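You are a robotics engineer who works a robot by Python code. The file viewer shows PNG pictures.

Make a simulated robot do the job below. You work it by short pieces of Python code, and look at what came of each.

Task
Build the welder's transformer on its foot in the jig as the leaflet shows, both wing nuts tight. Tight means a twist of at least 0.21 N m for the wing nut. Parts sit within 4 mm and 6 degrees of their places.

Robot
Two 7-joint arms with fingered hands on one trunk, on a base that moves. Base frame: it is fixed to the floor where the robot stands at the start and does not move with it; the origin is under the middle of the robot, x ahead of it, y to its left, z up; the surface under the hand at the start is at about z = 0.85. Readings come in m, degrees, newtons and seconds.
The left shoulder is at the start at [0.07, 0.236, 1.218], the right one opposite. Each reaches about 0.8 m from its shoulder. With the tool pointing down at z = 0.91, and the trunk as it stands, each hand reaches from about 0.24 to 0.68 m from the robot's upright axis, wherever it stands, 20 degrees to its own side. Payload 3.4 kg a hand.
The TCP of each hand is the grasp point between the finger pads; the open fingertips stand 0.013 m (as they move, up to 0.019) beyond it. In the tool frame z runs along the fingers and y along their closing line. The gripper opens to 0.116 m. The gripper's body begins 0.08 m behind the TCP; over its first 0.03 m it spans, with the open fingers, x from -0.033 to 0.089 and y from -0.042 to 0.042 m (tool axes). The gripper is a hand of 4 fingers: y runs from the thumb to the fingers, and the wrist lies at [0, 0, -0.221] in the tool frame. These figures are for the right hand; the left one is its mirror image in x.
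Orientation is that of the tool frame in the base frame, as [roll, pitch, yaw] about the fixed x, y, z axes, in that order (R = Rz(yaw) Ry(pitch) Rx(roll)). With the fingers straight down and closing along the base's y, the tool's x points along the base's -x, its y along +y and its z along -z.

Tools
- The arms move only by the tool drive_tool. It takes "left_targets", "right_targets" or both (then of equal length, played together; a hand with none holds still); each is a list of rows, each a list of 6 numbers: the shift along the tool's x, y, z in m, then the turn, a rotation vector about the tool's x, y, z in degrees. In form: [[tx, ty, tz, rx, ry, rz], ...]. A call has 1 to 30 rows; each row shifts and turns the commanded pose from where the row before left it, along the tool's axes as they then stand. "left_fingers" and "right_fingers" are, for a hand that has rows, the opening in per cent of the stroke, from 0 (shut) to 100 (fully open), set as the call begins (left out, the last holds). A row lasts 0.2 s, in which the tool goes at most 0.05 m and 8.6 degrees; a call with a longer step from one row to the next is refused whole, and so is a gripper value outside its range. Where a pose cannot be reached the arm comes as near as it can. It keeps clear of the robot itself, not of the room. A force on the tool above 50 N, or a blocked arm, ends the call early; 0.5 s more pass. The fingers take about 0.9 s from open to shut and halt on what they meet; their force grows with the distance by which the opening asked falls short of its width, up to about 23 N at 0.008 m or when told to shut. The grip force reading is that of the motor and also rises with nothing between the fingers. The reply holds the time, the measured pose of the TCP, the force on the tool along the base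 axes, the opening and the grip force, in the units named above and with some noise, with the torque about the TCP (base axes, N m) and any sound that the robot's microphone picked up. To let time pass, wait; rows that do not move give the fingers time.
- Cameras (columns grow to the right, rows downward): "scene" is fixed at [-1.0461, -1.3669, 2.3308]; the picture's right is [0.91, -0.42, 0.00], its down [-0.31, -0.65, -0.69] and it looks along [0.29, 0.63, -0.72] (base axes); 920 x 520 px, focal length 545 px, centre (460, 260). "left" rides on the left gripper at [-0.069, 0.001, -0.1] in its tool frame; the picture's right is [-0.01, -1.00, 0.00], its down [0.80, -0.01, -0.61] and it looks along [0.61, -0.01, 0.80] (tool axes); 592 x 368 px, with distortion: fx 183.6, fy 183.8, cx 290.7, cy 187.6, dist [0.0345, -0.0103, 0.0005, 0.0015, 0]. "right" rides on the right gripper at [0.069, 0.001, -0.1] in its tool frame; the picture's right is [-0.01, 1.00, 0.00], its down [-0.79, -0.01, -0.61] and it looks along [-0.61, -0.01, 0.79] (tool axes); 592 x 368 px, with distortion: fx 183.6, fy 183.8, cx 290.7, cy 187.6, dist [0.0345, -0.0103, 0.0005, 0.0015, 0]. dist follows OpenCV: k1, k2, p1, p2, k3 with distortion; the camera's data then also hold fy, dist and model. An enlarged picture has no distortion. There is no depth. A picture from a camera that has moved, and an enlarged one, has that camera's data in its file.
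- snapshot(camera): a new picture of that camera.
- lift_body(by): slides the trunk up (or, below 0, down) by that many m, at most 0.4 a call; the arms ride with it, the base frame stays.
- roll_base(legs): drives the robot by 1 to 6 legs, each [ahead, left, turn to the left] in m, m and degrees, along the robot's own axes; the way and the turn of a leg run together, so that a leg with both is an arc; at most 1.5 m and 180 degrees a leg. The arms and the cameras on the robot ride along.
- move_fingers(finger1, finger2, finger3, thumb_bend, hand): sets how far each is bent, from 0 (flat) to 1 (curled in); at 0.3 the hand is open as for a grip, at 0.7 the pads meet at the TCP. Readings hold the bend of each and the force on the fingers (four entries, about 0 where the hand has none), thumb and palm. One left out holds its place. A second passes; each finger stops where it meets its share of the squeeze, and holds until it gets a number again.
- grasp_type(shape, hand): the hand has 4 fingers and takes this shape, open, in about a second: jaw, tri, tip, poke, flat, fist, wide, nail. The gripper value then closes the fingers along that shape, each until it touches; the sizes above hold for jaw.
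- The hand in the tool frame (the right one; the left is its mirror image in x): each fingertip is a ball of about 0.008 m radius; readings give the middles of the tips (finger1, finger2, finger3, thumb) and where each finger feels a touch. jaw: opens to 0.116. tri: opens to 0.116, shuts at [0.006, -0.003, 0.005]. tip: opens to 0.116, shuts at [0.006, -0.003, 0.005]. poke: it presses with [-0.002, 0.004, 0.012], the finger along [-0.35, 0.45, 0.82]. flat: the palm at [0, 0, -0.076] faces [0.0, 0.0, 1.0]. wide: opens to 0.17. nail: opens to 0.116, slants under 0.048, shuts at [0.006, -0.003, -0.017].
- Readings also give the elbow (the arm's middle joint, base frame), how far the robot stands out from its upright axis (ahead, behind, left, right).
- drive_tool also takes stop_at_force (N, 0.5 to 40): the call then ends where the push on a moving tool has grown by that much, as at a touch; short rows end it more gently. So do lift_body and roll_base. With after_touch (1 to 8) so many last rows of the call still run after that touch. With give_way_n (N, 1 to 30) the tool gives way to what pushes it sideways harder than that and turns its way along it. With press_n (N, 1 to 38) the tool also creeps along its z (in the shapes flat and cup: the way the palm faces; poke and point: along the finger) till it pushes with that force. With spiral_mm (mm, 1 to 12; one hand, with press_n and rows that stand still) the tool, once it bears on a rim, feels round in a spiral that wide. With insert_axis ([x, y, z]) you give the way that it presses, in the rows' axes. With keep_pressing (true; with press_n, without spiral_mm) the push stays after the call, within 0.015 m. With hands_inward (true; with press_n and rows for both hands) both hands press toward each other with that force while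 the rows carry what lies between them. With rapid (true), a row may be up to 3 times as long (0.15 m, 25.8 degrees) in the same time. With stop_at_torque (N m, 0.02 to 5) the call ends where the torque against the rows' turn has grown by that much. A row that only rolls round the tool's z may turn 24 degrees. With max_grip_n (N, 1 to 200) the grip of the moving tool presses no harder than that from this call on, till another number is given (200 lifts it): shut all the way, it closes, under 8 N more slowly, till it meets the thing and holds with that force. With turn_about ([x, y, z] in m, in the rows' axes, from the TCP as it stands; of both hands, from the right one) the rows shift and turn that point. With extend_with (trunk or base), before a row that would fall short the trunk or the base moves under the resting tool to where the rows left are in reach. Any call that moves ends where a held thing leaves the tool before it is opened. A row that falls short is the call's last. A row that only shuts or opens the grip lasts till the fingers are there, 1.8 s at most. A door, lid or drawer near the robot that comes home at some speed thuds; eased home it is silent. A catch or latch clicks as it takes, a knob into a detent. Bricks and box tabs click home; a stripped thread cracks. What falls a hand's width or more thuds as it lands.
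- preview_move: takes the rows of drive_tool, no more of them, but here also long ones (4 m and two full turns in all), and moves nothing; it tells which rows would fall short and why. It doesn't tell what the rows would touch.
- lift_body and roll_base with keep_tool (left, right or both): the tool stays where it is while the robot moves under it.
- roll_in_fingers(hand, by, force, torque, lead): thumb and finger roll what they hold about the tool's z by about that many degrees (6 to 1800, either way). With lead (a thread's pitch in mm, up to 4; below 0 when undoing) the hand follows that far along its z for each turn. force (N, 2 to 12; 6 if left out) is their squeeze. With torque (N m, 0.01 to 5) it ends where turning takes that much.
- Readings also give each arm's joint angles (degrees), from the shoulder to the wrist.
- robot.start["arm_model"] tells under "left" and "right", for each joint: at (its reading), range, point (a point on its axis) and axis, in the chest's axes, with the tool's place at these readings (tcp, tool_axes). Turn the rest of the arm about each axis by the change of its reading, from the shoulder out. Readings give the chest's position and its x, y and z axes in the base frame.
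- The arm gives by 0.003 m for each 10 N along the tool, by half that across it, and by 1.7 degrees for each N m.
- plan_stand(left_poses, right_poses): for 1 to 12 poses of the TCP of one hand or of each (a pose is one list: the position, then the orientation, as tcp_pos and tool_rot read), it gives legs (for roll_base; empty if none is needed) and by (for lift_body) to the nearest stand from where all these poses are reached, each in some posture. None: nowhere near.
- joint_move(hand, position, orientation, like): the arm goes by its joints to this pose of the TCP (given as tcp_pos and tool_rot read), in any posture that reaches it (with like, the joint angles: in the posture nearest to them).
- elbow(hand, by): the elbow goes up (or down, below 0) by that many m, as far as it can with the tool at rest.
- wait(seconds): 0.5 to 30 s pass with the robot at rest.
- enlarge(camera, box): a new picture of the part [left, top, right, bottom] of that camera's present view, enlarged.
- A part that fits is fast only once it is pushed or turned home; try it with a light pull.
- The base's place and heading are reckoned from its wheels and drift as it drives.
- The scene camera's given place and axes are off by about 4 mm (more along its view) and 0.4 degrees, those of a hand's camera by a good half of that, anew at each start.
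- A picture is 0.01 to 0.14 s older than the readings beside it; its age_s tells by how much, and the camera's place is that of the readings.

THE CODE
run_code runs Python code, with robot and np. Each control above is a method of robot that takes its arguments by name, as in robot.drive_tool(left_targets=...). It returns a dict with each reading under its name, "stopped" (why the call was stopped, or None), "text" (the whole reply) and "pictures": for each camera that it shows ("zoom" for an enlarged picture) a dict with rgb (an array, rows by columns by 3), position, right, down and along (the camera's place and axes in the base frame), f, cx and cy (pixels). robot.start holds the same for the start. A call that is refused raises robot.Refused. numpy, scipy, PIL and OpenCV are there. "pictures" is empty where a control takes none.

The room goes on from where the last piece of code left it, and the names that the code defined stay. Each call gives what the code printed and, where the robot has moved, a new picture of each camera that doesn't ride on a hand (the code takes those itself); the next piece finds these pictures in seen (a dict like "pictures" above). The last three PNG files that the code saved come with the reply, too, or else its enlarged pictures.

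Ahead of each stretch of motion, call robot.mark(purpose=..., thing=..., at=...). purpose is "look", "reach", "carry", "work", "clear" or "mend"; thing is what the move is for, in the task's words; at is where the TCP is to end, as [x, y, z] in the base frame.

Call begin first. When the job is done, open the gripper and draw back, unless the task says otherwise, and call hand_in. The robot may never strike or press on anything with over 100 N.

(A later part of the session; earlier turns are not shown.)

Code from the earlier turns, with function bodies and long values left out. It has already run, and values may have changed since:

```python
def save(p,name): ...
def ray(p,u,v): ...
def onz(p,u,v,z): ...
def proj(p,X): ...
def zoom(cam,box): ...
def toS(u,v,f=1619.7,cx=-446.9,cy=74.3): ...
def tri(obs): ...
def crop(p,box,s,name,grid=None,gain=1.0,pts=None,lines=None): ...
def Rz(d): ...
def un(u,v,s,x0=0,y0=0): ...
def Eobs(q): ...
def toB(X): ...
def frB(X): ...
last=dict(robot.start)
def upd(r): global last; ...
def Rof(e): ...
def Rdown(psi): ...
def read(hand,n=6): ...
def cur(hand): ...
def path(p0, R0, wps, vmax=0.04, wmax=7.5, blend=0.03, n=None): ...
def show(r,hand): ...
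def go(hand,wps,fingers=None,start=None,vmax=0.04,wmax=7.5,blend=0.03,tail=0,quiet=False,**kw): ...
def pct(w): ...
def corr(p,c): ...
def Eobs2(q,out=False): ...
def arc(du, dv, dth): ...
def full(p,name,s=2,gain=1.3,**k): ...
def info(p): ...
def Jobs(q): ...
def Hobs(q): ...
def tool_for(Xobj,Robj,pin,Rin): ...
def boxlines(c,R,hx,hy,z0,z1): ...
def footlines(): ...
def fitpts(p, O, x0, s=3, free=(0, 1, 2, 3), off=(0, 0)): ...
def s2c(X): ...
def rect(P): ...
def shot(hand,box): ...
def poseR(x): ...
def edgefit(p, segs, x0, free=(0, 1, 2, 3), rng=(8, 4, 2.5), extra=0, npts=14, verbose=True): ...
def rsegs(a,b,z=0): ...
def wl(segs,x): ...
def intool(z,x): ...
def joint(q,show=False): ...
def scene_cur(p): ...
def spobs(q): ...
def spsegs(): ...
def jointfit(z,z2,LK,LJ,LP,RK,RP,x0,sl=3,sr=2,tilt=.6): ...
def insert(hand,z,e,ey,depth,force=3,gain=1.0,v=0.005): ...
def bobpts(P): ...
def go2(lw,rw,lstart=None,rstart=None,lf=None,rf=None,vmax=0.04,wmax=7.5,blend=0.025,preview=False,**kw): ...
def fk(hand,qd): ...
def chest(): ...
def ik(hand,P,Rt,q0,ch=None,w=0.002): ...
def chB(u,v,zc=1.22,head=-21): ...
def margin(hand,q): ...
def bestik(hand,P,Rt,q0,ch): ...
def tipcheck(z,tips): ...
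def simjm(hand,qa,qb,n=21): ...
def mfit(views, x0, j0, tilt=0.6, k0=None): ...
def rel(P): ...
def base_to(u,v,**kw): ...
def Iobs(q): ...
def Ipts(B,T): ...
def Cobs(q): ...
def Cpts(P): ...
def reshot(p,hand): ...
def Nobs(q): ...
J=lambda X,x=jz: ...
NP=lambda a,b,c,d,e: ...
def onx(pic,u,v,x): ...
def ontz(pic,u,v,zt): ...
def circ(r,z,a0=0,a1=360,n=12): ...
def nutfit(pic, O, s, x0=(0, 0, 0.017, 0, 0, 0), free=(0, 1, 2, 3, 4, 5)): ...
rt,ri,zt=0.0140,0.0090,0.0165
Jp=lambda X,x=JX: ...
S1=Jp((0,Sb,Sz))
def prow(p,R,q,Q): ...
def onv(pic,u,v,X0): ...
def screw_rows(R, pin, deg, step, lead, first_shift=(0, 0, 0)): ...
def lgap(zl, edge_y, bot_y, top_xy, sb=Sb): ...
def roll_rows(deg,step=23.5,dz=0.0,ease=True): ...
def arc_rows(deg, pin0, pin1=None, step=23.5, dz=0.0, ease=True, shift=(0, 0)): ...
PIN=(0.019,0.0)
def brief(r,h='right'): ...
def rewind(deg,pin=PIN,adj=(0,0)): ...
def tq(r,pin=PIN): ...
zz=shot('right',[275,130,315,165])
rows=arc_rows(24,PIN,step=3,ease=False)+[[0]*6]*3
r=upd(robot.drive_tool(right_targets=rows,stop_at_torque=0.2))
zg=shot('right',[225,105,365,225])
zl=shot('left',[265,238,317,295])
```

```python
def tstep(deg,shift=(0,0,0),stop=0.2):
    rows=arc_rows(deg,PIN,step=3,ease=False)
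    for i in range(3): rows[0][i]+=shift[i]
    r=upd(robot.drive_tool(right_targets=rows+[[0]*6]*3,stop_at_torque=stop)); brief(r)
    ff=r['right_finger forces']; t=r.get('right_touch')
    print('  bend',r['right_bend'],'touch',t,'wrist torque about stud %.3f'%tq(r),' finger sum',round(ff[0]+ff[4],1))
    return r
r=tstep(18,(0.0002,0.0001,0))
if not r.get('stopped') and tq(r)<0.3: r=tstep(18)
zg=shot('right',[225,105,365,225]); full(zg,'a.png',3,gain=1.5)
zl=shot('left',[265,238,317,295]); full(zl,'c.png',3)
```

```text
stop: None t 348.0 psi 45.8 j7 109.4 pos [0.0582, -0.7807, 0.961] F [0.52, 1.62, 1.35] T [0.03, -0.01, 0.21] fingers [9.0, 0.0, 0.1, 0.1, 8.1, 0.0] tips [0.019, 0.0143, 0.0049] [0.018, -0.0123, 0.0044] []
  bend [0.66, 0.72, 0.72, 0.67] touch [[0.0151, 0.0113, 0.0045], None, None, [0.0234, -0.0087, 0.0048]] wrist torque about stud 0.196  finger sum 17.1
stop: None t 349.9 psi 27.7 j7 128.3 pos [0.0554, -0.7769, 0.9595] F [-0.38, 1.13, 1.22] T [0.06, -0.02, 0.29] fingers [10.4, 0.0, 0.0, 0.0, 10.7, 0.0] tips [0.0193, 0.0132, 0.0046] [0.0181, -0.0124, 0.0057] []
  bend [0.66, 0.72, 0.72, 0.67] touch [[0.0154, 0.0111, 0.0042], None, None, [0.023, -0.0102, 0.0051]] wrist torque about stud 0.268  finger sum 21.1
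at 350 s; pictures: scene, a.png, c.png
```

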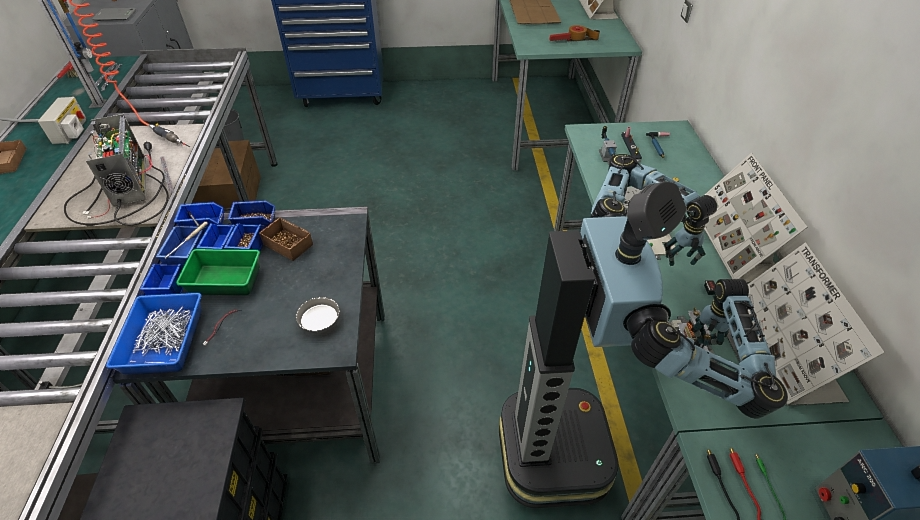

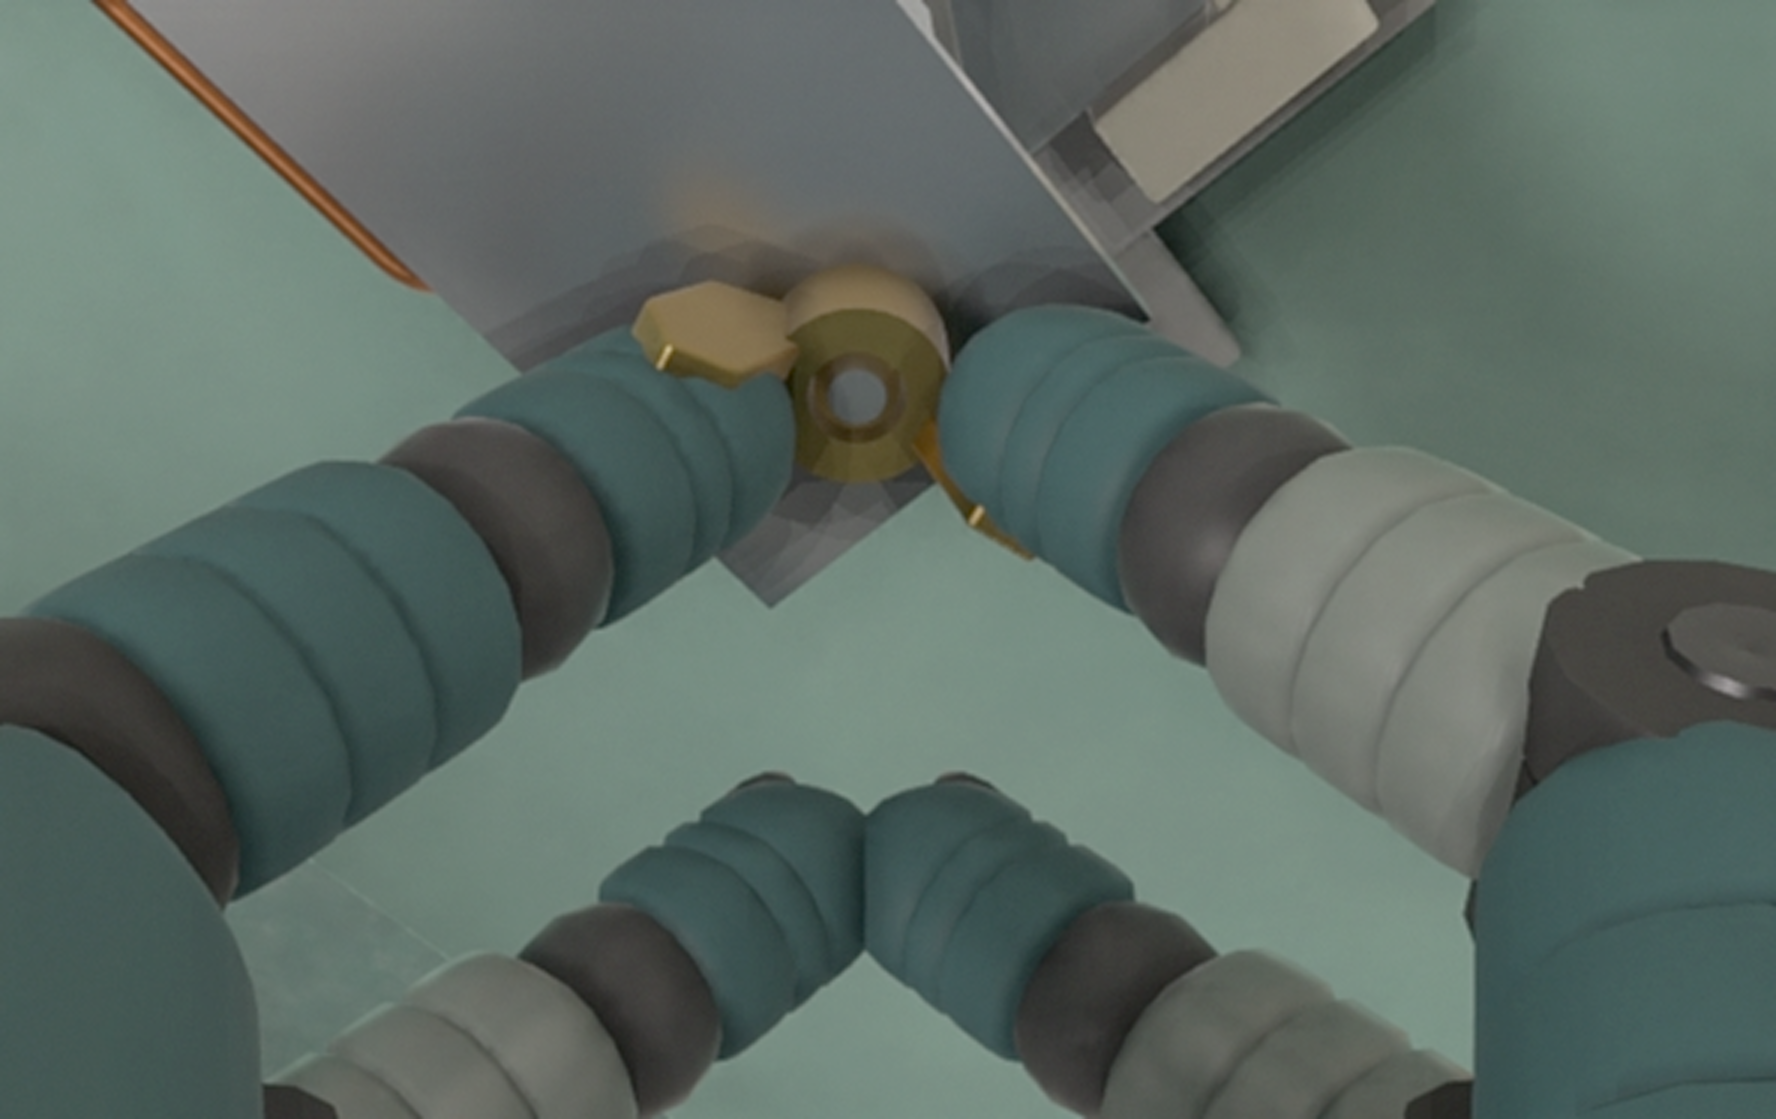

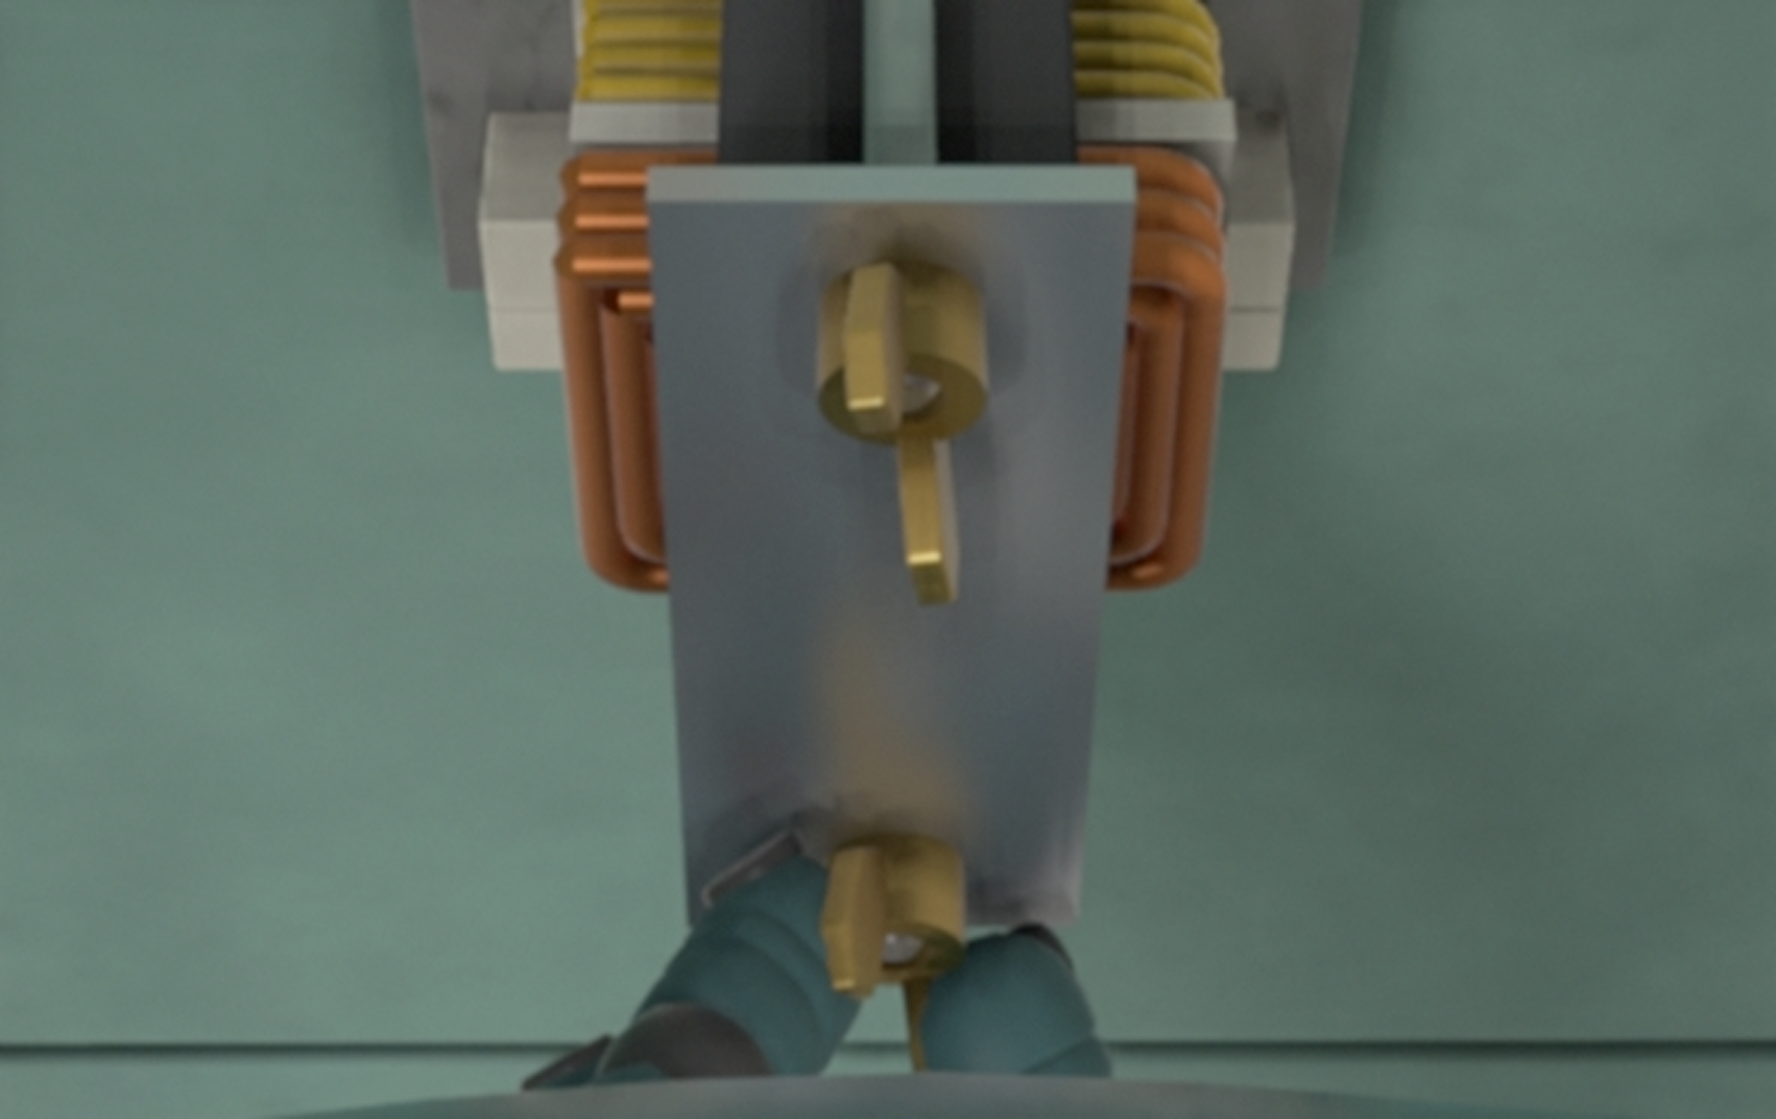

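```python
r=tstep(21,stop=0.12)
r=upd(robot.wait(seconds=0.5)); print('wrist torque about stud %.3f'%tq(r),r['right_finger forces'])
zg=shot('right',[225,105,365,225]); full(zg,'a.png',3,gain=1.5)
zl=shot('left',[265,238,317,295]); full(zl,'c.png',3)
```

```text
stop: None t 352.0 psi 6.9 j7 150.3 pos [0.0532, -0.7694, 0.9596] F [1.68, 1.1, 0.82] T [0.01, -0.06, 0.28] fingers [12.8, 0.0, 0.0, 0.0, 11.3, 0.1] tips [0.0192, 0.0141, 0.0061] [0.0181, -0.0124, 0.0057] []
  bend [0.66, 0.72, 0.72, 0.67] touch [[0.0148, 0.0119, 0.0061], None, None, [0.0235, -0.0105, 0.0054]] wrist torque about stud 0.263  finger sum 24.1
wrist torque about stud 0.244 [12.7, 0.0, 0.1, 0.2, 11.3, 0.0]
at 353 s; pictures: scene, a.png, c.png
```

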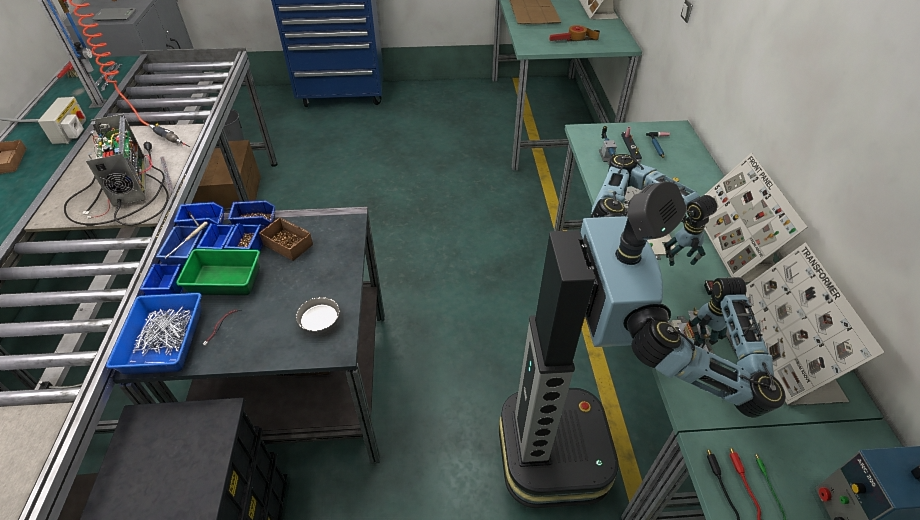

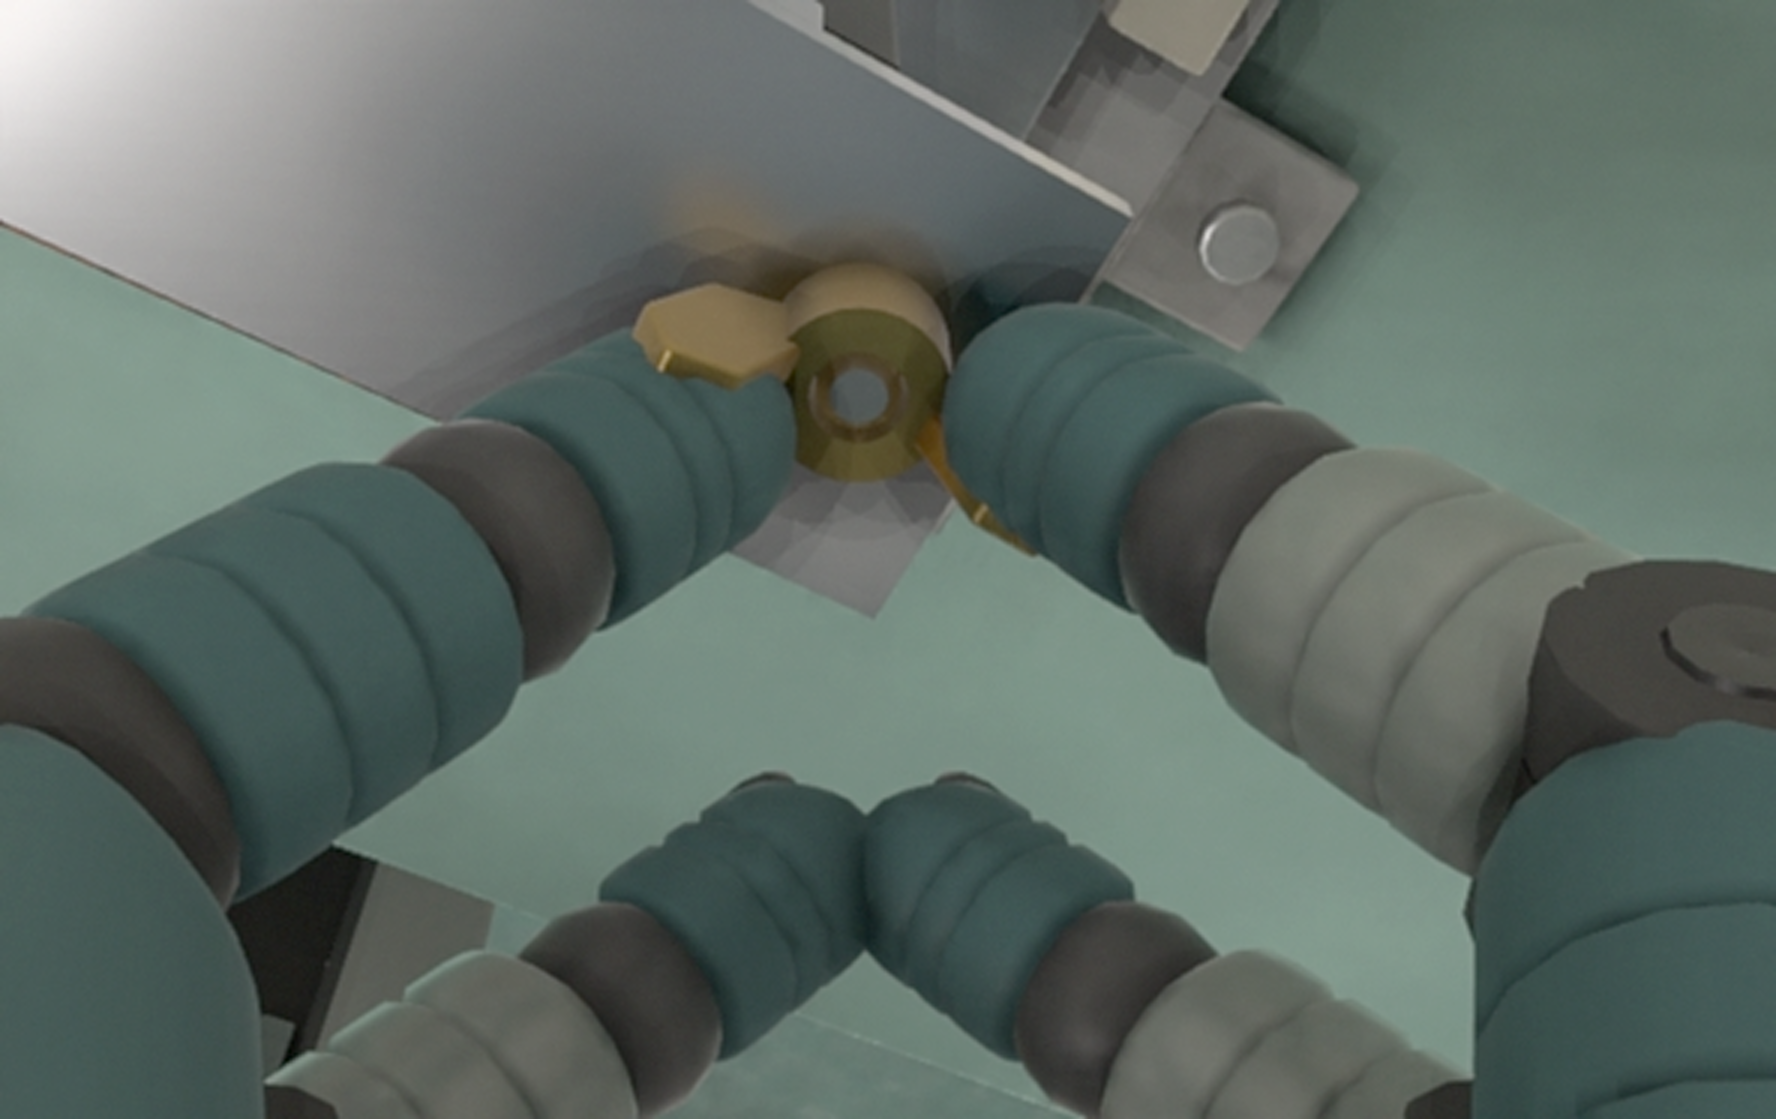

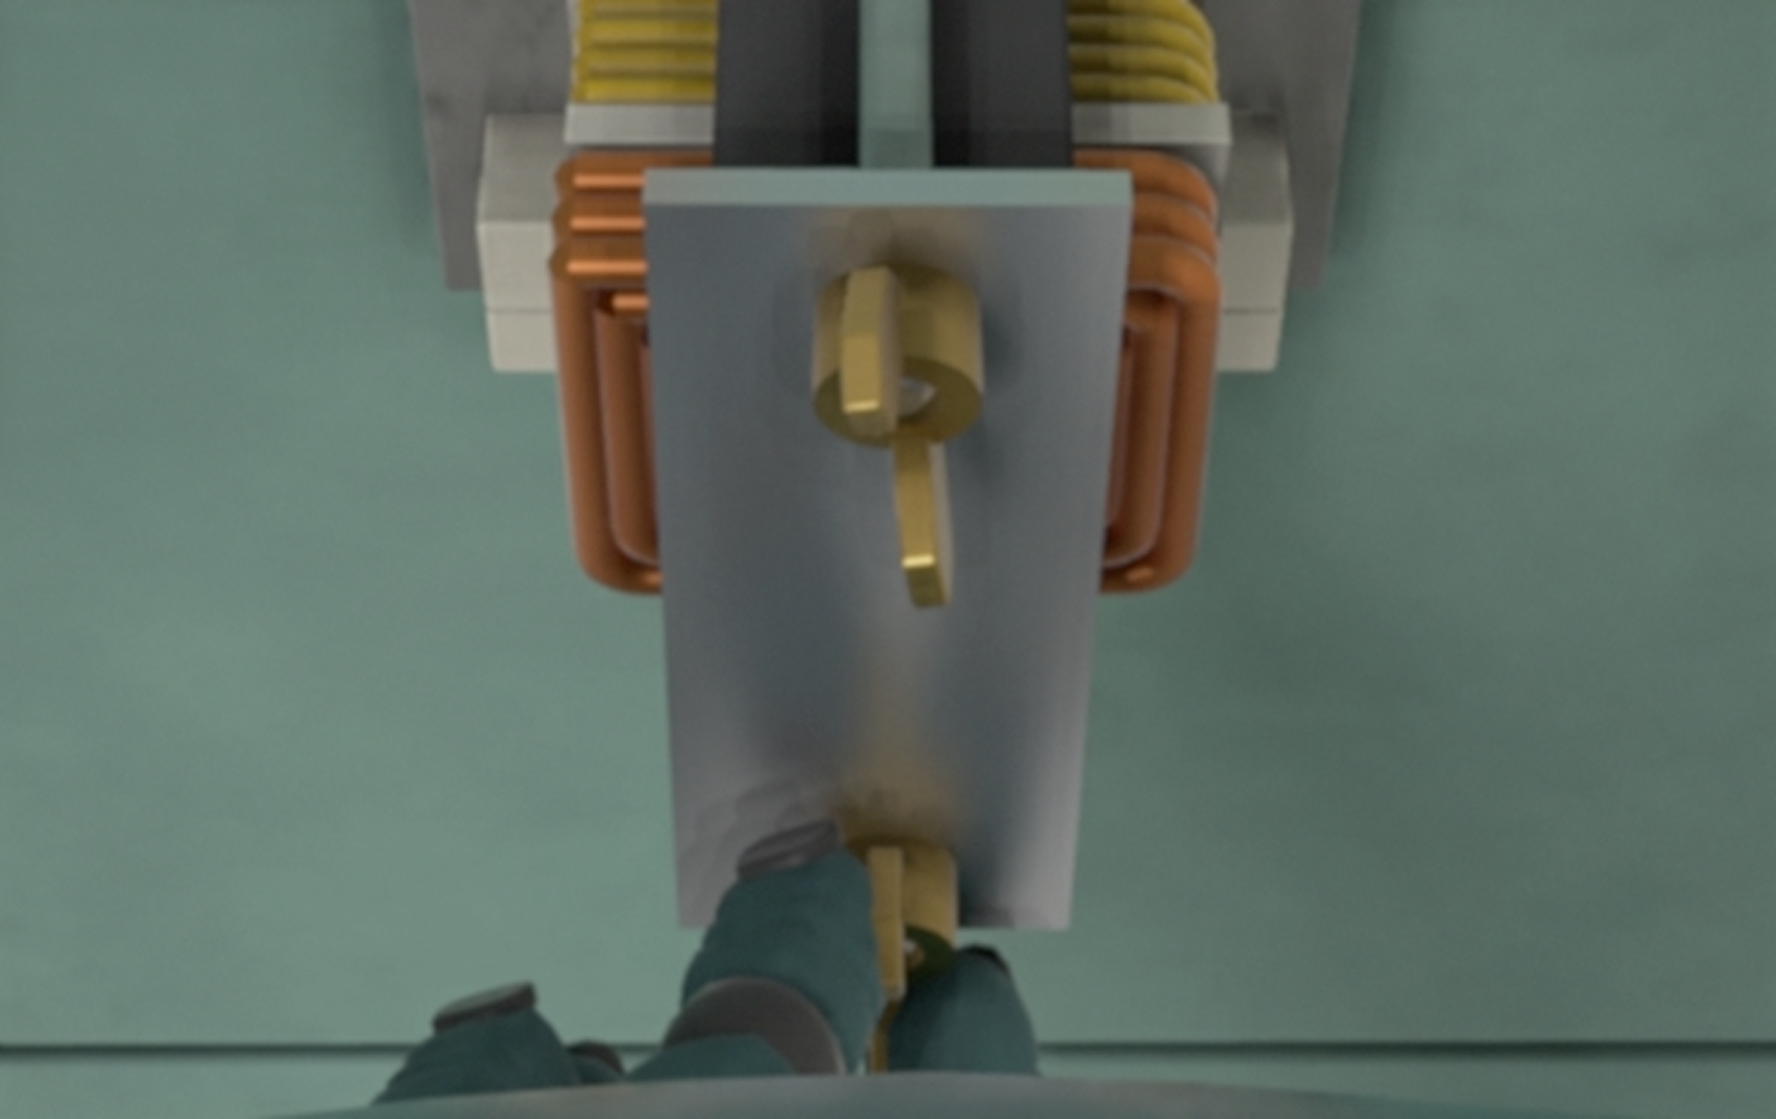

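```python
robot.mark(purpose="work",thing="wing nut",at=[0.0535,-0.7665,0.9596])
r=tstep(9,stop=0.2)
p=shot('right',[225,105,365,225]); full(p,'a.png',3,1.0) if False else None
```

```text
stop: None t 353.8 psi -2.3 j7 159.4 pos [0.0537, -0.7662, 0.9603] F [0.59, 0.65, 1.65] T [0.02, -0.07, 0.31] fingers [12.8, 0.0, 0.0, 0.1, 13.2, 0.0] tips [0.0192, 0.013, 0.0053] [0.0181, -0.0124, 0.0057] []
  bend [0.66, 0.72, 0.72, 0.67] touch [[0.0154, 0.011, 0.0063], None, None, [0.0223, -0.0102, 0.0056]] wrist torque about stud 0.297  finger sum 26.0
at 354 s; pictures: scene, 483_zoom.png
```

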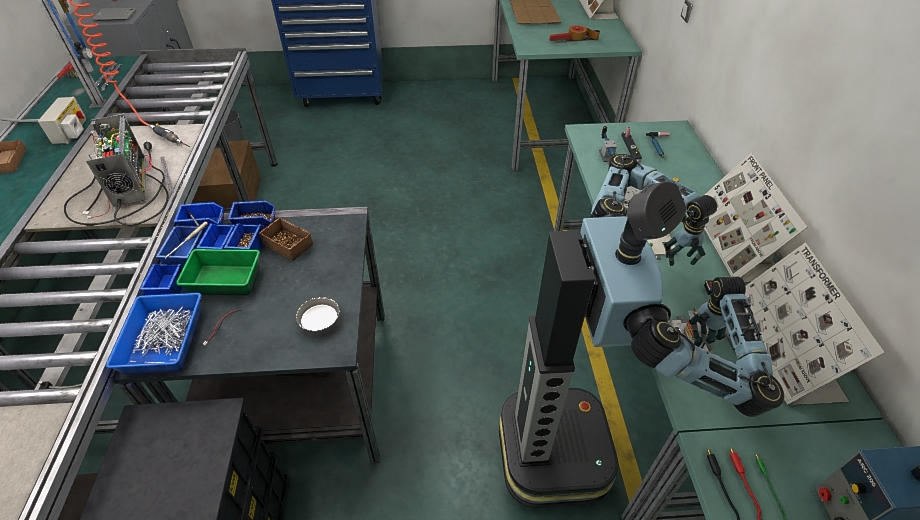

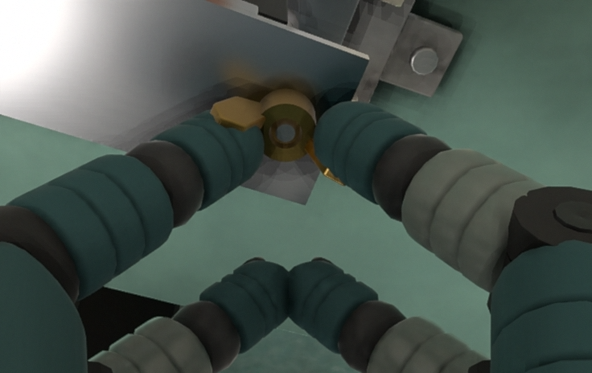

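```python
print([j['range'] for j in robot.start['arm_model']['right']['joints']] if 'joints' in robot.start['arm_model']['right'] else robot.start['arm_model']['right'].keys())
p0,R0=cur('right')
robot.mark(purpose="clear",thing="wing nut",at=[float(p0[0]),float(p0[1]),0.99])
rows=[[0]*6]+arc_rows(-14,PIN,step=7,ease=False)
rows+=[[0,0,-0.008,0,0,-2],[0,0,-0.014,0,0,-2],[0,0,-0.008,0,0,-2]]
r=upd(robot.drive_tool(right_targets=rows,right_fingers=float(pct(0.037)))); brief(r)
psi=37
R=Rdown(psi); tgt=np.array([S1[0],S1[1],0])-R@np.array([0.019,0,0]); tgt[2]=0.980
print(tgt)
robot.mark(purpose="reach",thing="wing nut",at=[float(tgt[0]),float(tgt[1]),0.96])
r=go('right',[(np.array([tgt[0],tgt[1],0.992]),R),(tgt,R)],vmax=0.03,blend=0.012,quiet=True); brief(r)
p=shot('right',[225,105,365,225]); full(p,'a.png',2,1.3)
q=shot('left',[245,195,335,295]); full(q,'b.png',2,1.3)
```

```text
dict_keys(['at', 'range', 'point', 'axis', 'slides', 'tcp', 'tool_axes'])
stop: None t 356.4 psi 17.2 j7 140.9 pos [0.0525, -0.7714, 0.9893] F [0.3, 0.0, 0.2] T [0.0, 0.01, 0.01] fingers [0.0, 0.0, 0.0, 0.1, 0.0, 0.0] tips [0.0189, 0.027, 0.0053] [0.0186, -0.0271, 0.0051] []
[ 0.0901 -0.6942  0.98  ]
stop: None t 357.9 psi 37.0 j7 124.2 pos [0.0915, -0.6938, 0.9803] F [-0.3, 0.5, 0.4] T [-0.02, 0.01, -0.01] fingers [0.0, 0.1, 0.1, 0.0, 0.0, 0.0] tips [0.0189, 0.027, 0.0053] [0.0186, -0.0271, 0.0051] []
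at 358 s; pictures: scene, a.png, b.png
```

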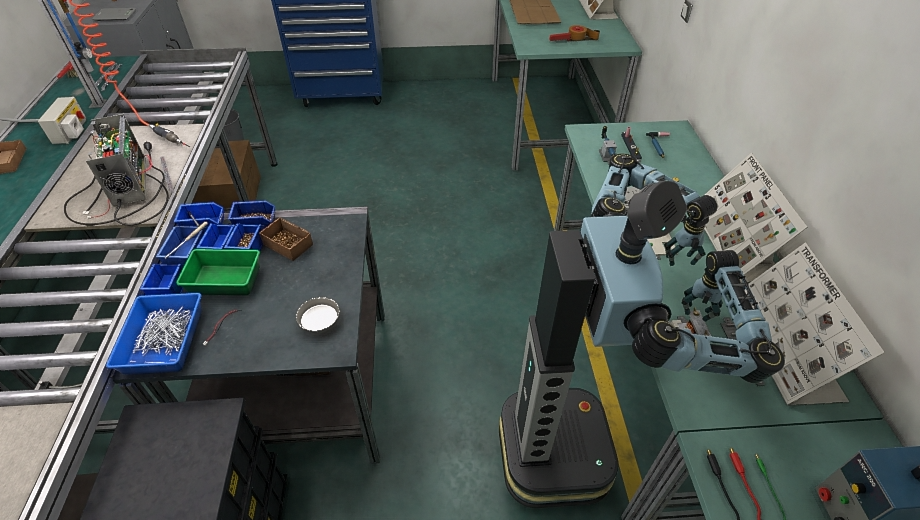

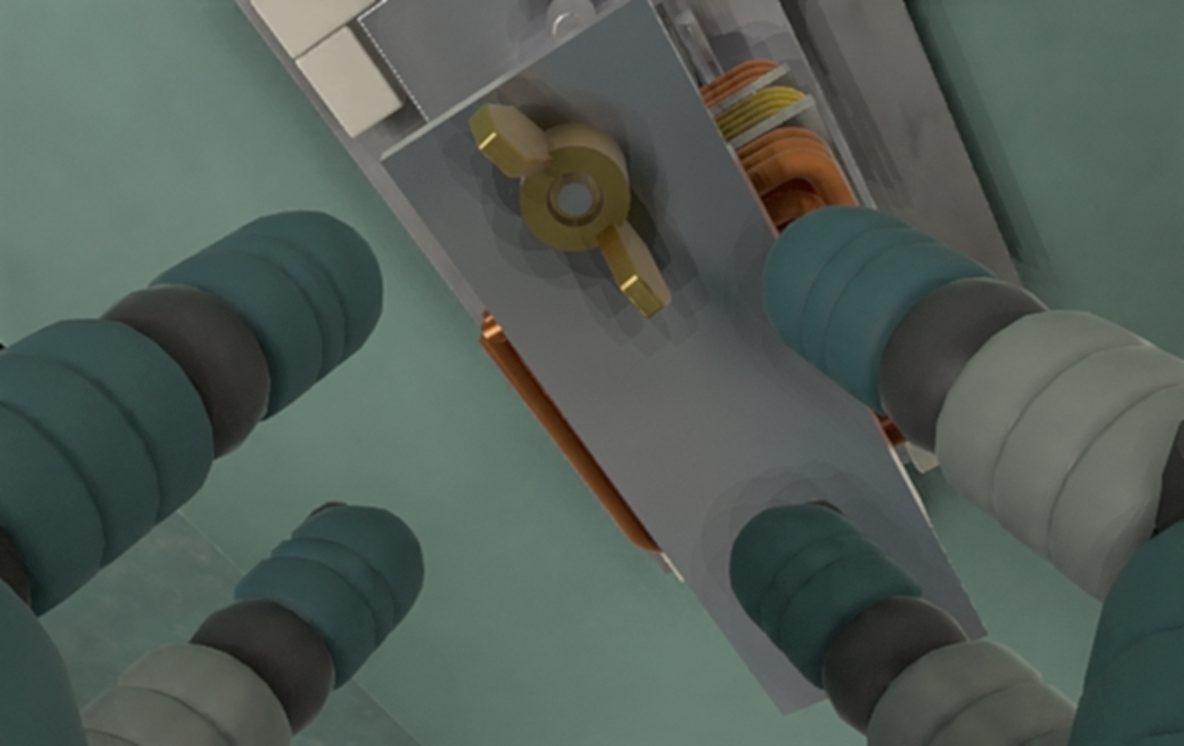

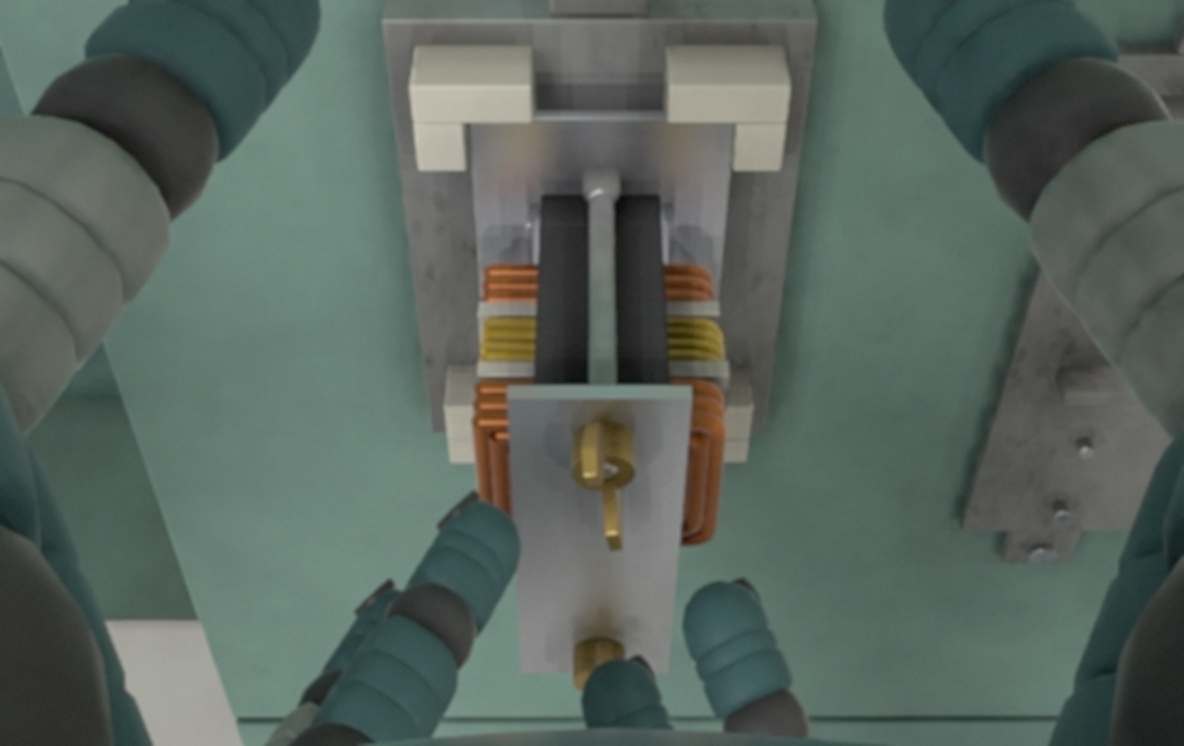

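```python
print(robot.start['arm_model']['right']['range'])
def ray_tool(pic,u,v,s):
    U,V=un(u,v,s); d=np.array(pic['along'])+np.array(pic['right'])*(U-pic['cx'])/pic['f']+np.array(pic['down'])*(V-pic['cy'])/pic['f']
    pt,Rt=pic['tool']; return Rt.T@(np.array(pic['position'])-pt), Rt.T@d
o,d=ray_tool(p,857,405,3); t=(0.019-o[0])/d[0]; X=o+t*d; print('ideal',X)
for zt in [X[2]+0.0205-0.001,X[2]+0.0205,X[2]+0.0215]:
    o,d=ray_tool(p,574,198,2); t=(zt-o[2])/d[2]; print(zt,o+t*d)
for (u,v) in [(487,140),(630,284)]:
    o,d=ray_tool(p,u,v,2); t=(0.9803-0.961-o[2])/d[2]; print(o+t*d)
```

```text
[[-66.0, 170.0], [-23.0, 147.0], [-147.0, 147.0], [2.0, 144.0], [-164.0, 164.0], [-115.0, 115.0], [-172.0, 172.0]]
ideal [ 0.019  -0.      0.0093]
0.028754098303868086 [0.0189 0.0004 0.0288]
0.029754098303868087 [0.0185 0.0004 0.0298]
0.030754098303868084 [0.0181 0.0004 0.0308]
[ 0.0291 -0.0089  0.0193]
[0.0125 0.0067 0.0193]
at 358 s; pictures: none, as the robot has not moved
```

```python
pz=last['right_tcp_pos'][2]
dz=pz-0.9597
rows=[[-0.0003,0.0003,dz*0.45,0,0,0],[-0.0001,0.0001,dz*0.35,0,0,0],[0,0,dz*0.2,0,0,0]]
r=upd(robot.drive_tool(right_targets=rows,stop_at_force=5)); brief(r)
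p=shot('right',[225,105,365,225]); full(p,'a.png',3,1.3)
```

```text
stop: None t 359.3 psi 37.0 j7 123.7 pos [0.0907, -0.6944, 0.9602] F [0.1, -0.1, -0.1] T [-0.02, -0.02, 0.0] fingers [0.2, 0.2, 0.1, 0.0, 0.0, 0.0] tips [0.0189, 0.027, 0.0053] [0.0186, -0.0271, 0.0051] []
at 359 s; pictures: scene, a.png
```

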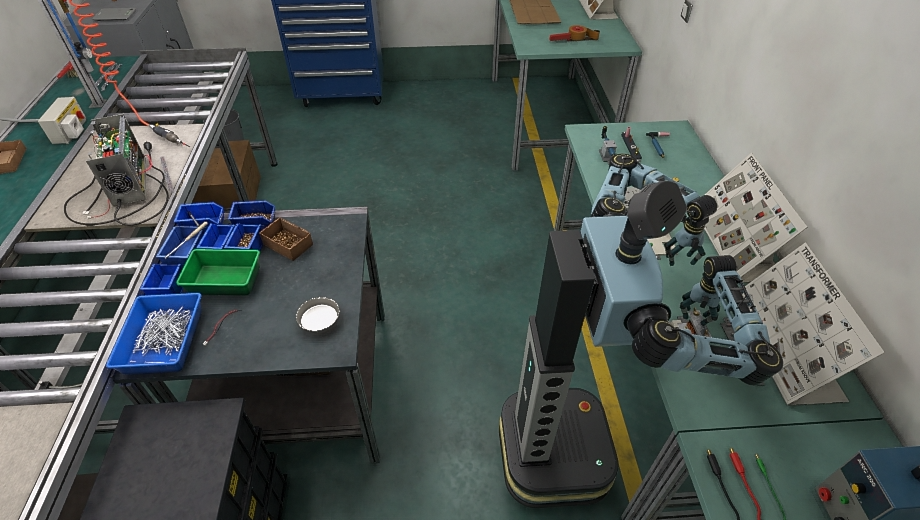

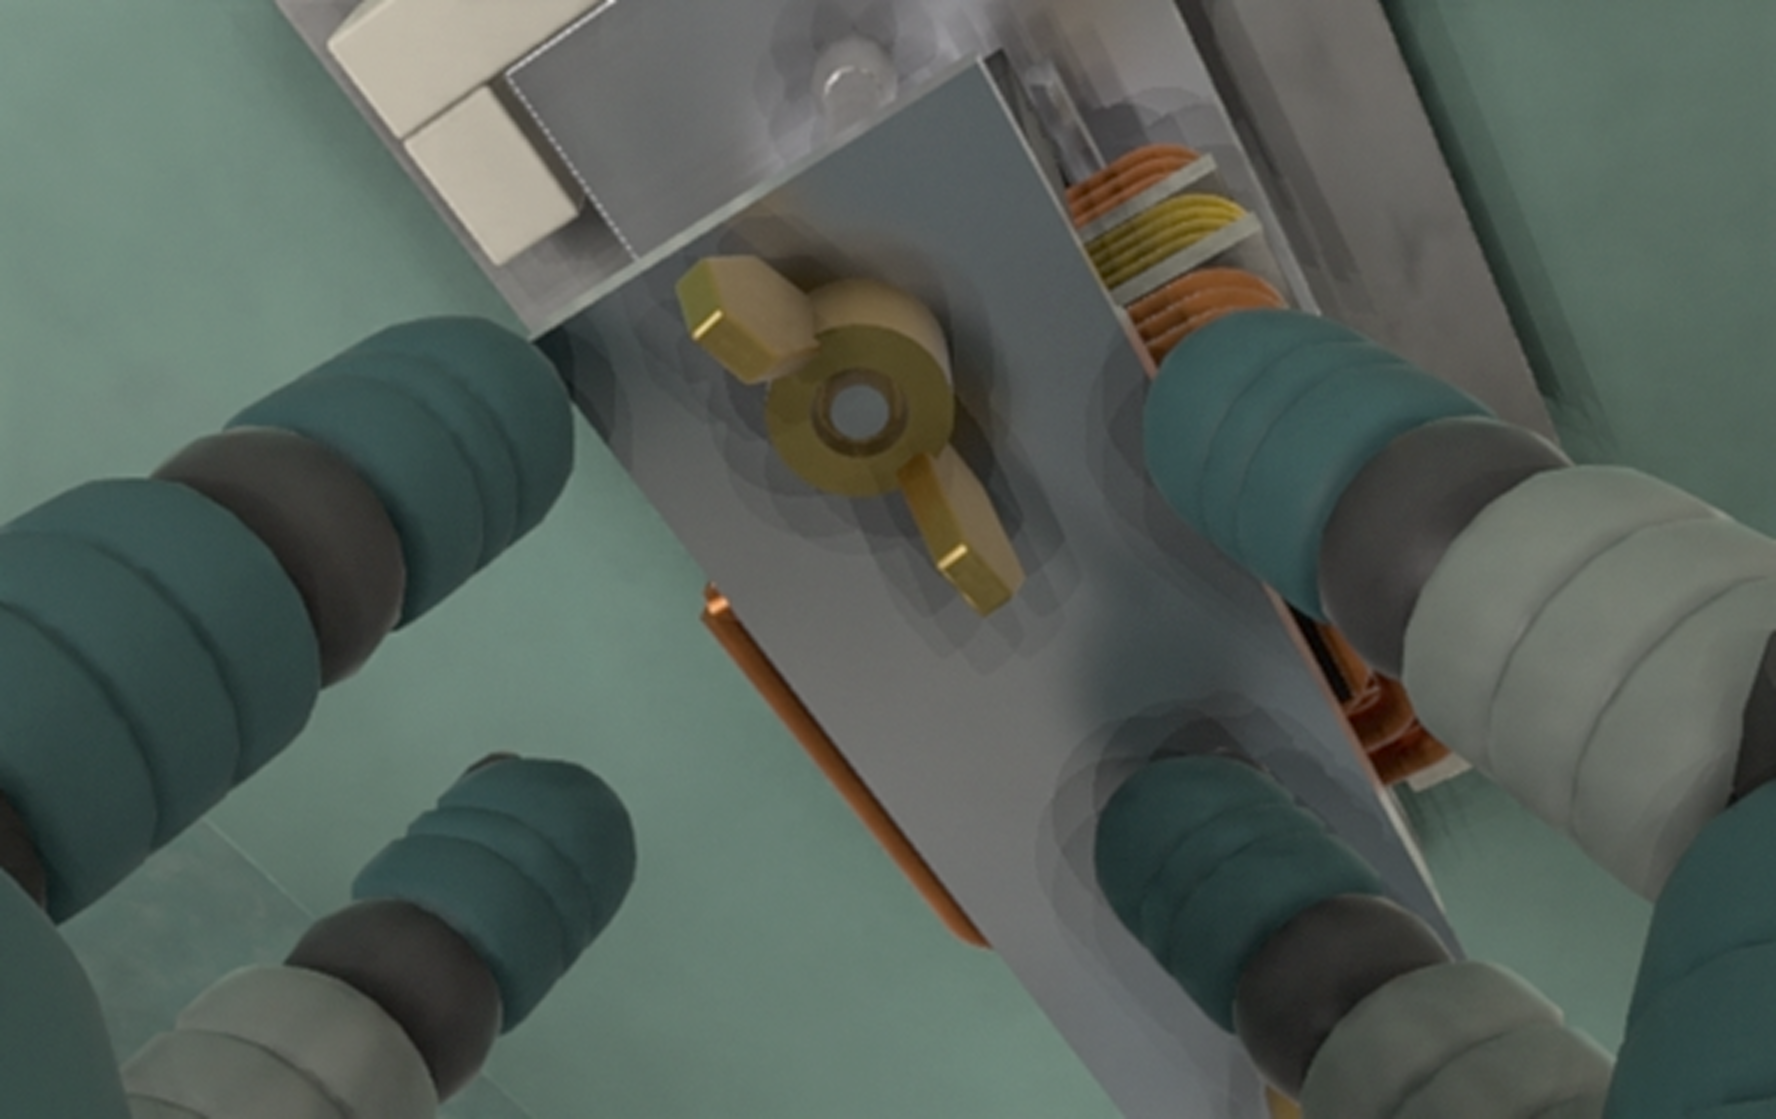

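```python
robot.mark(purpose="work",thing="wing nut",at=[0.0865,-0.6805,0.96])
r=upd(robot.move_fingers(finger1=0.677,thumb_bend=0.677,hand='right')); brief(r); print(r['right_bend'],r.get('right_touch'))
p=shot('right',[225,105,365,225]); full(p,'a.png',2,1.3)
```

```text
stop: None t 361.3 psi 37.0 j7 123.7 pos [0.0912, -0.6953, 0.9606] F [-0.05, 0.1, 0.26] T [-0.02, -0.02, 0.01] fingers [1.2, 0.0, 0.0, 0.0, 1.2, 0.1] tips [0.02, 0.0121, 0.0038] [0.0188, -0.0124, 0.004] []
[0.68, 0.57, 0.58, 0.66] [[0.0182, 0.0059, 0.0074], None, None, [0.0189, -0.0079, 0.0084]]
at 361 s; pictures: scene, a.png
```

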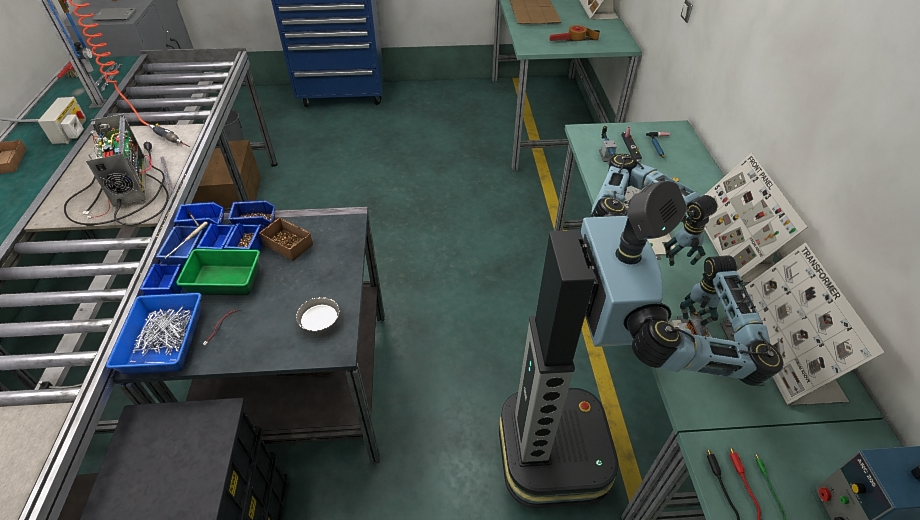

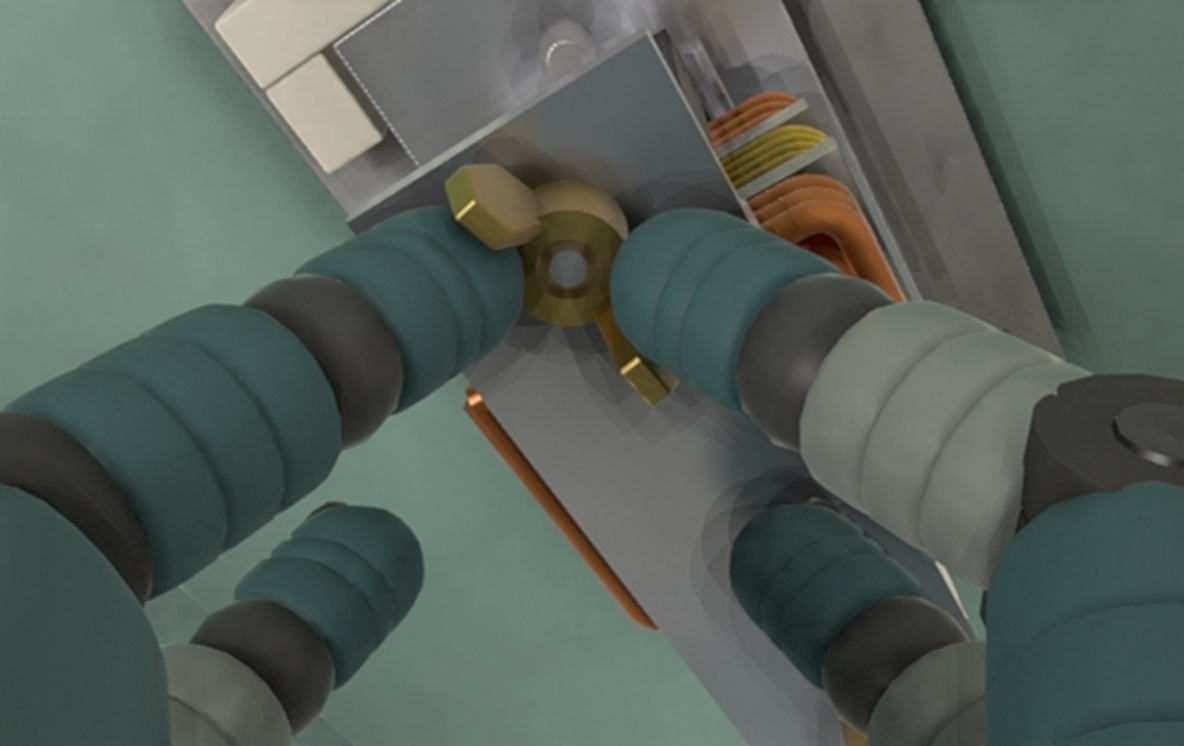

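```python
r=tstep(24,shift=(0,-0.0003,0.001),stop=0.3)
p=shot('right',[225,105,365,225]); full(p,'a.png',2,1.3)
```

```text
stop: stopped in row 4 (right hand): the held thing left the tool; the commanded pose is now the measured one t 362.4 psi 31.2 j7 129.8 pos [0.0883, -0.694, 0.9577] F [1.2, -0.5, -0.6] T [-0.02, 0.03, -0.02] fingers [2.4, 0.0, 0.1, 0.0, 1.9, 0.0] tips [0.0197, 0.0134, 0.0049] [0.0188, -0.0124, 0.0032] []
  bend [0.67, 0.57, 0.58, 0.65] touch [[0.0169, 0.0087, 0.0046], None, None, [0.0196, -0.0064, 0.0062]] wrist torque about stud -0.000  finger sum 4.3
at 362 s; pictures: scene, a.png
```

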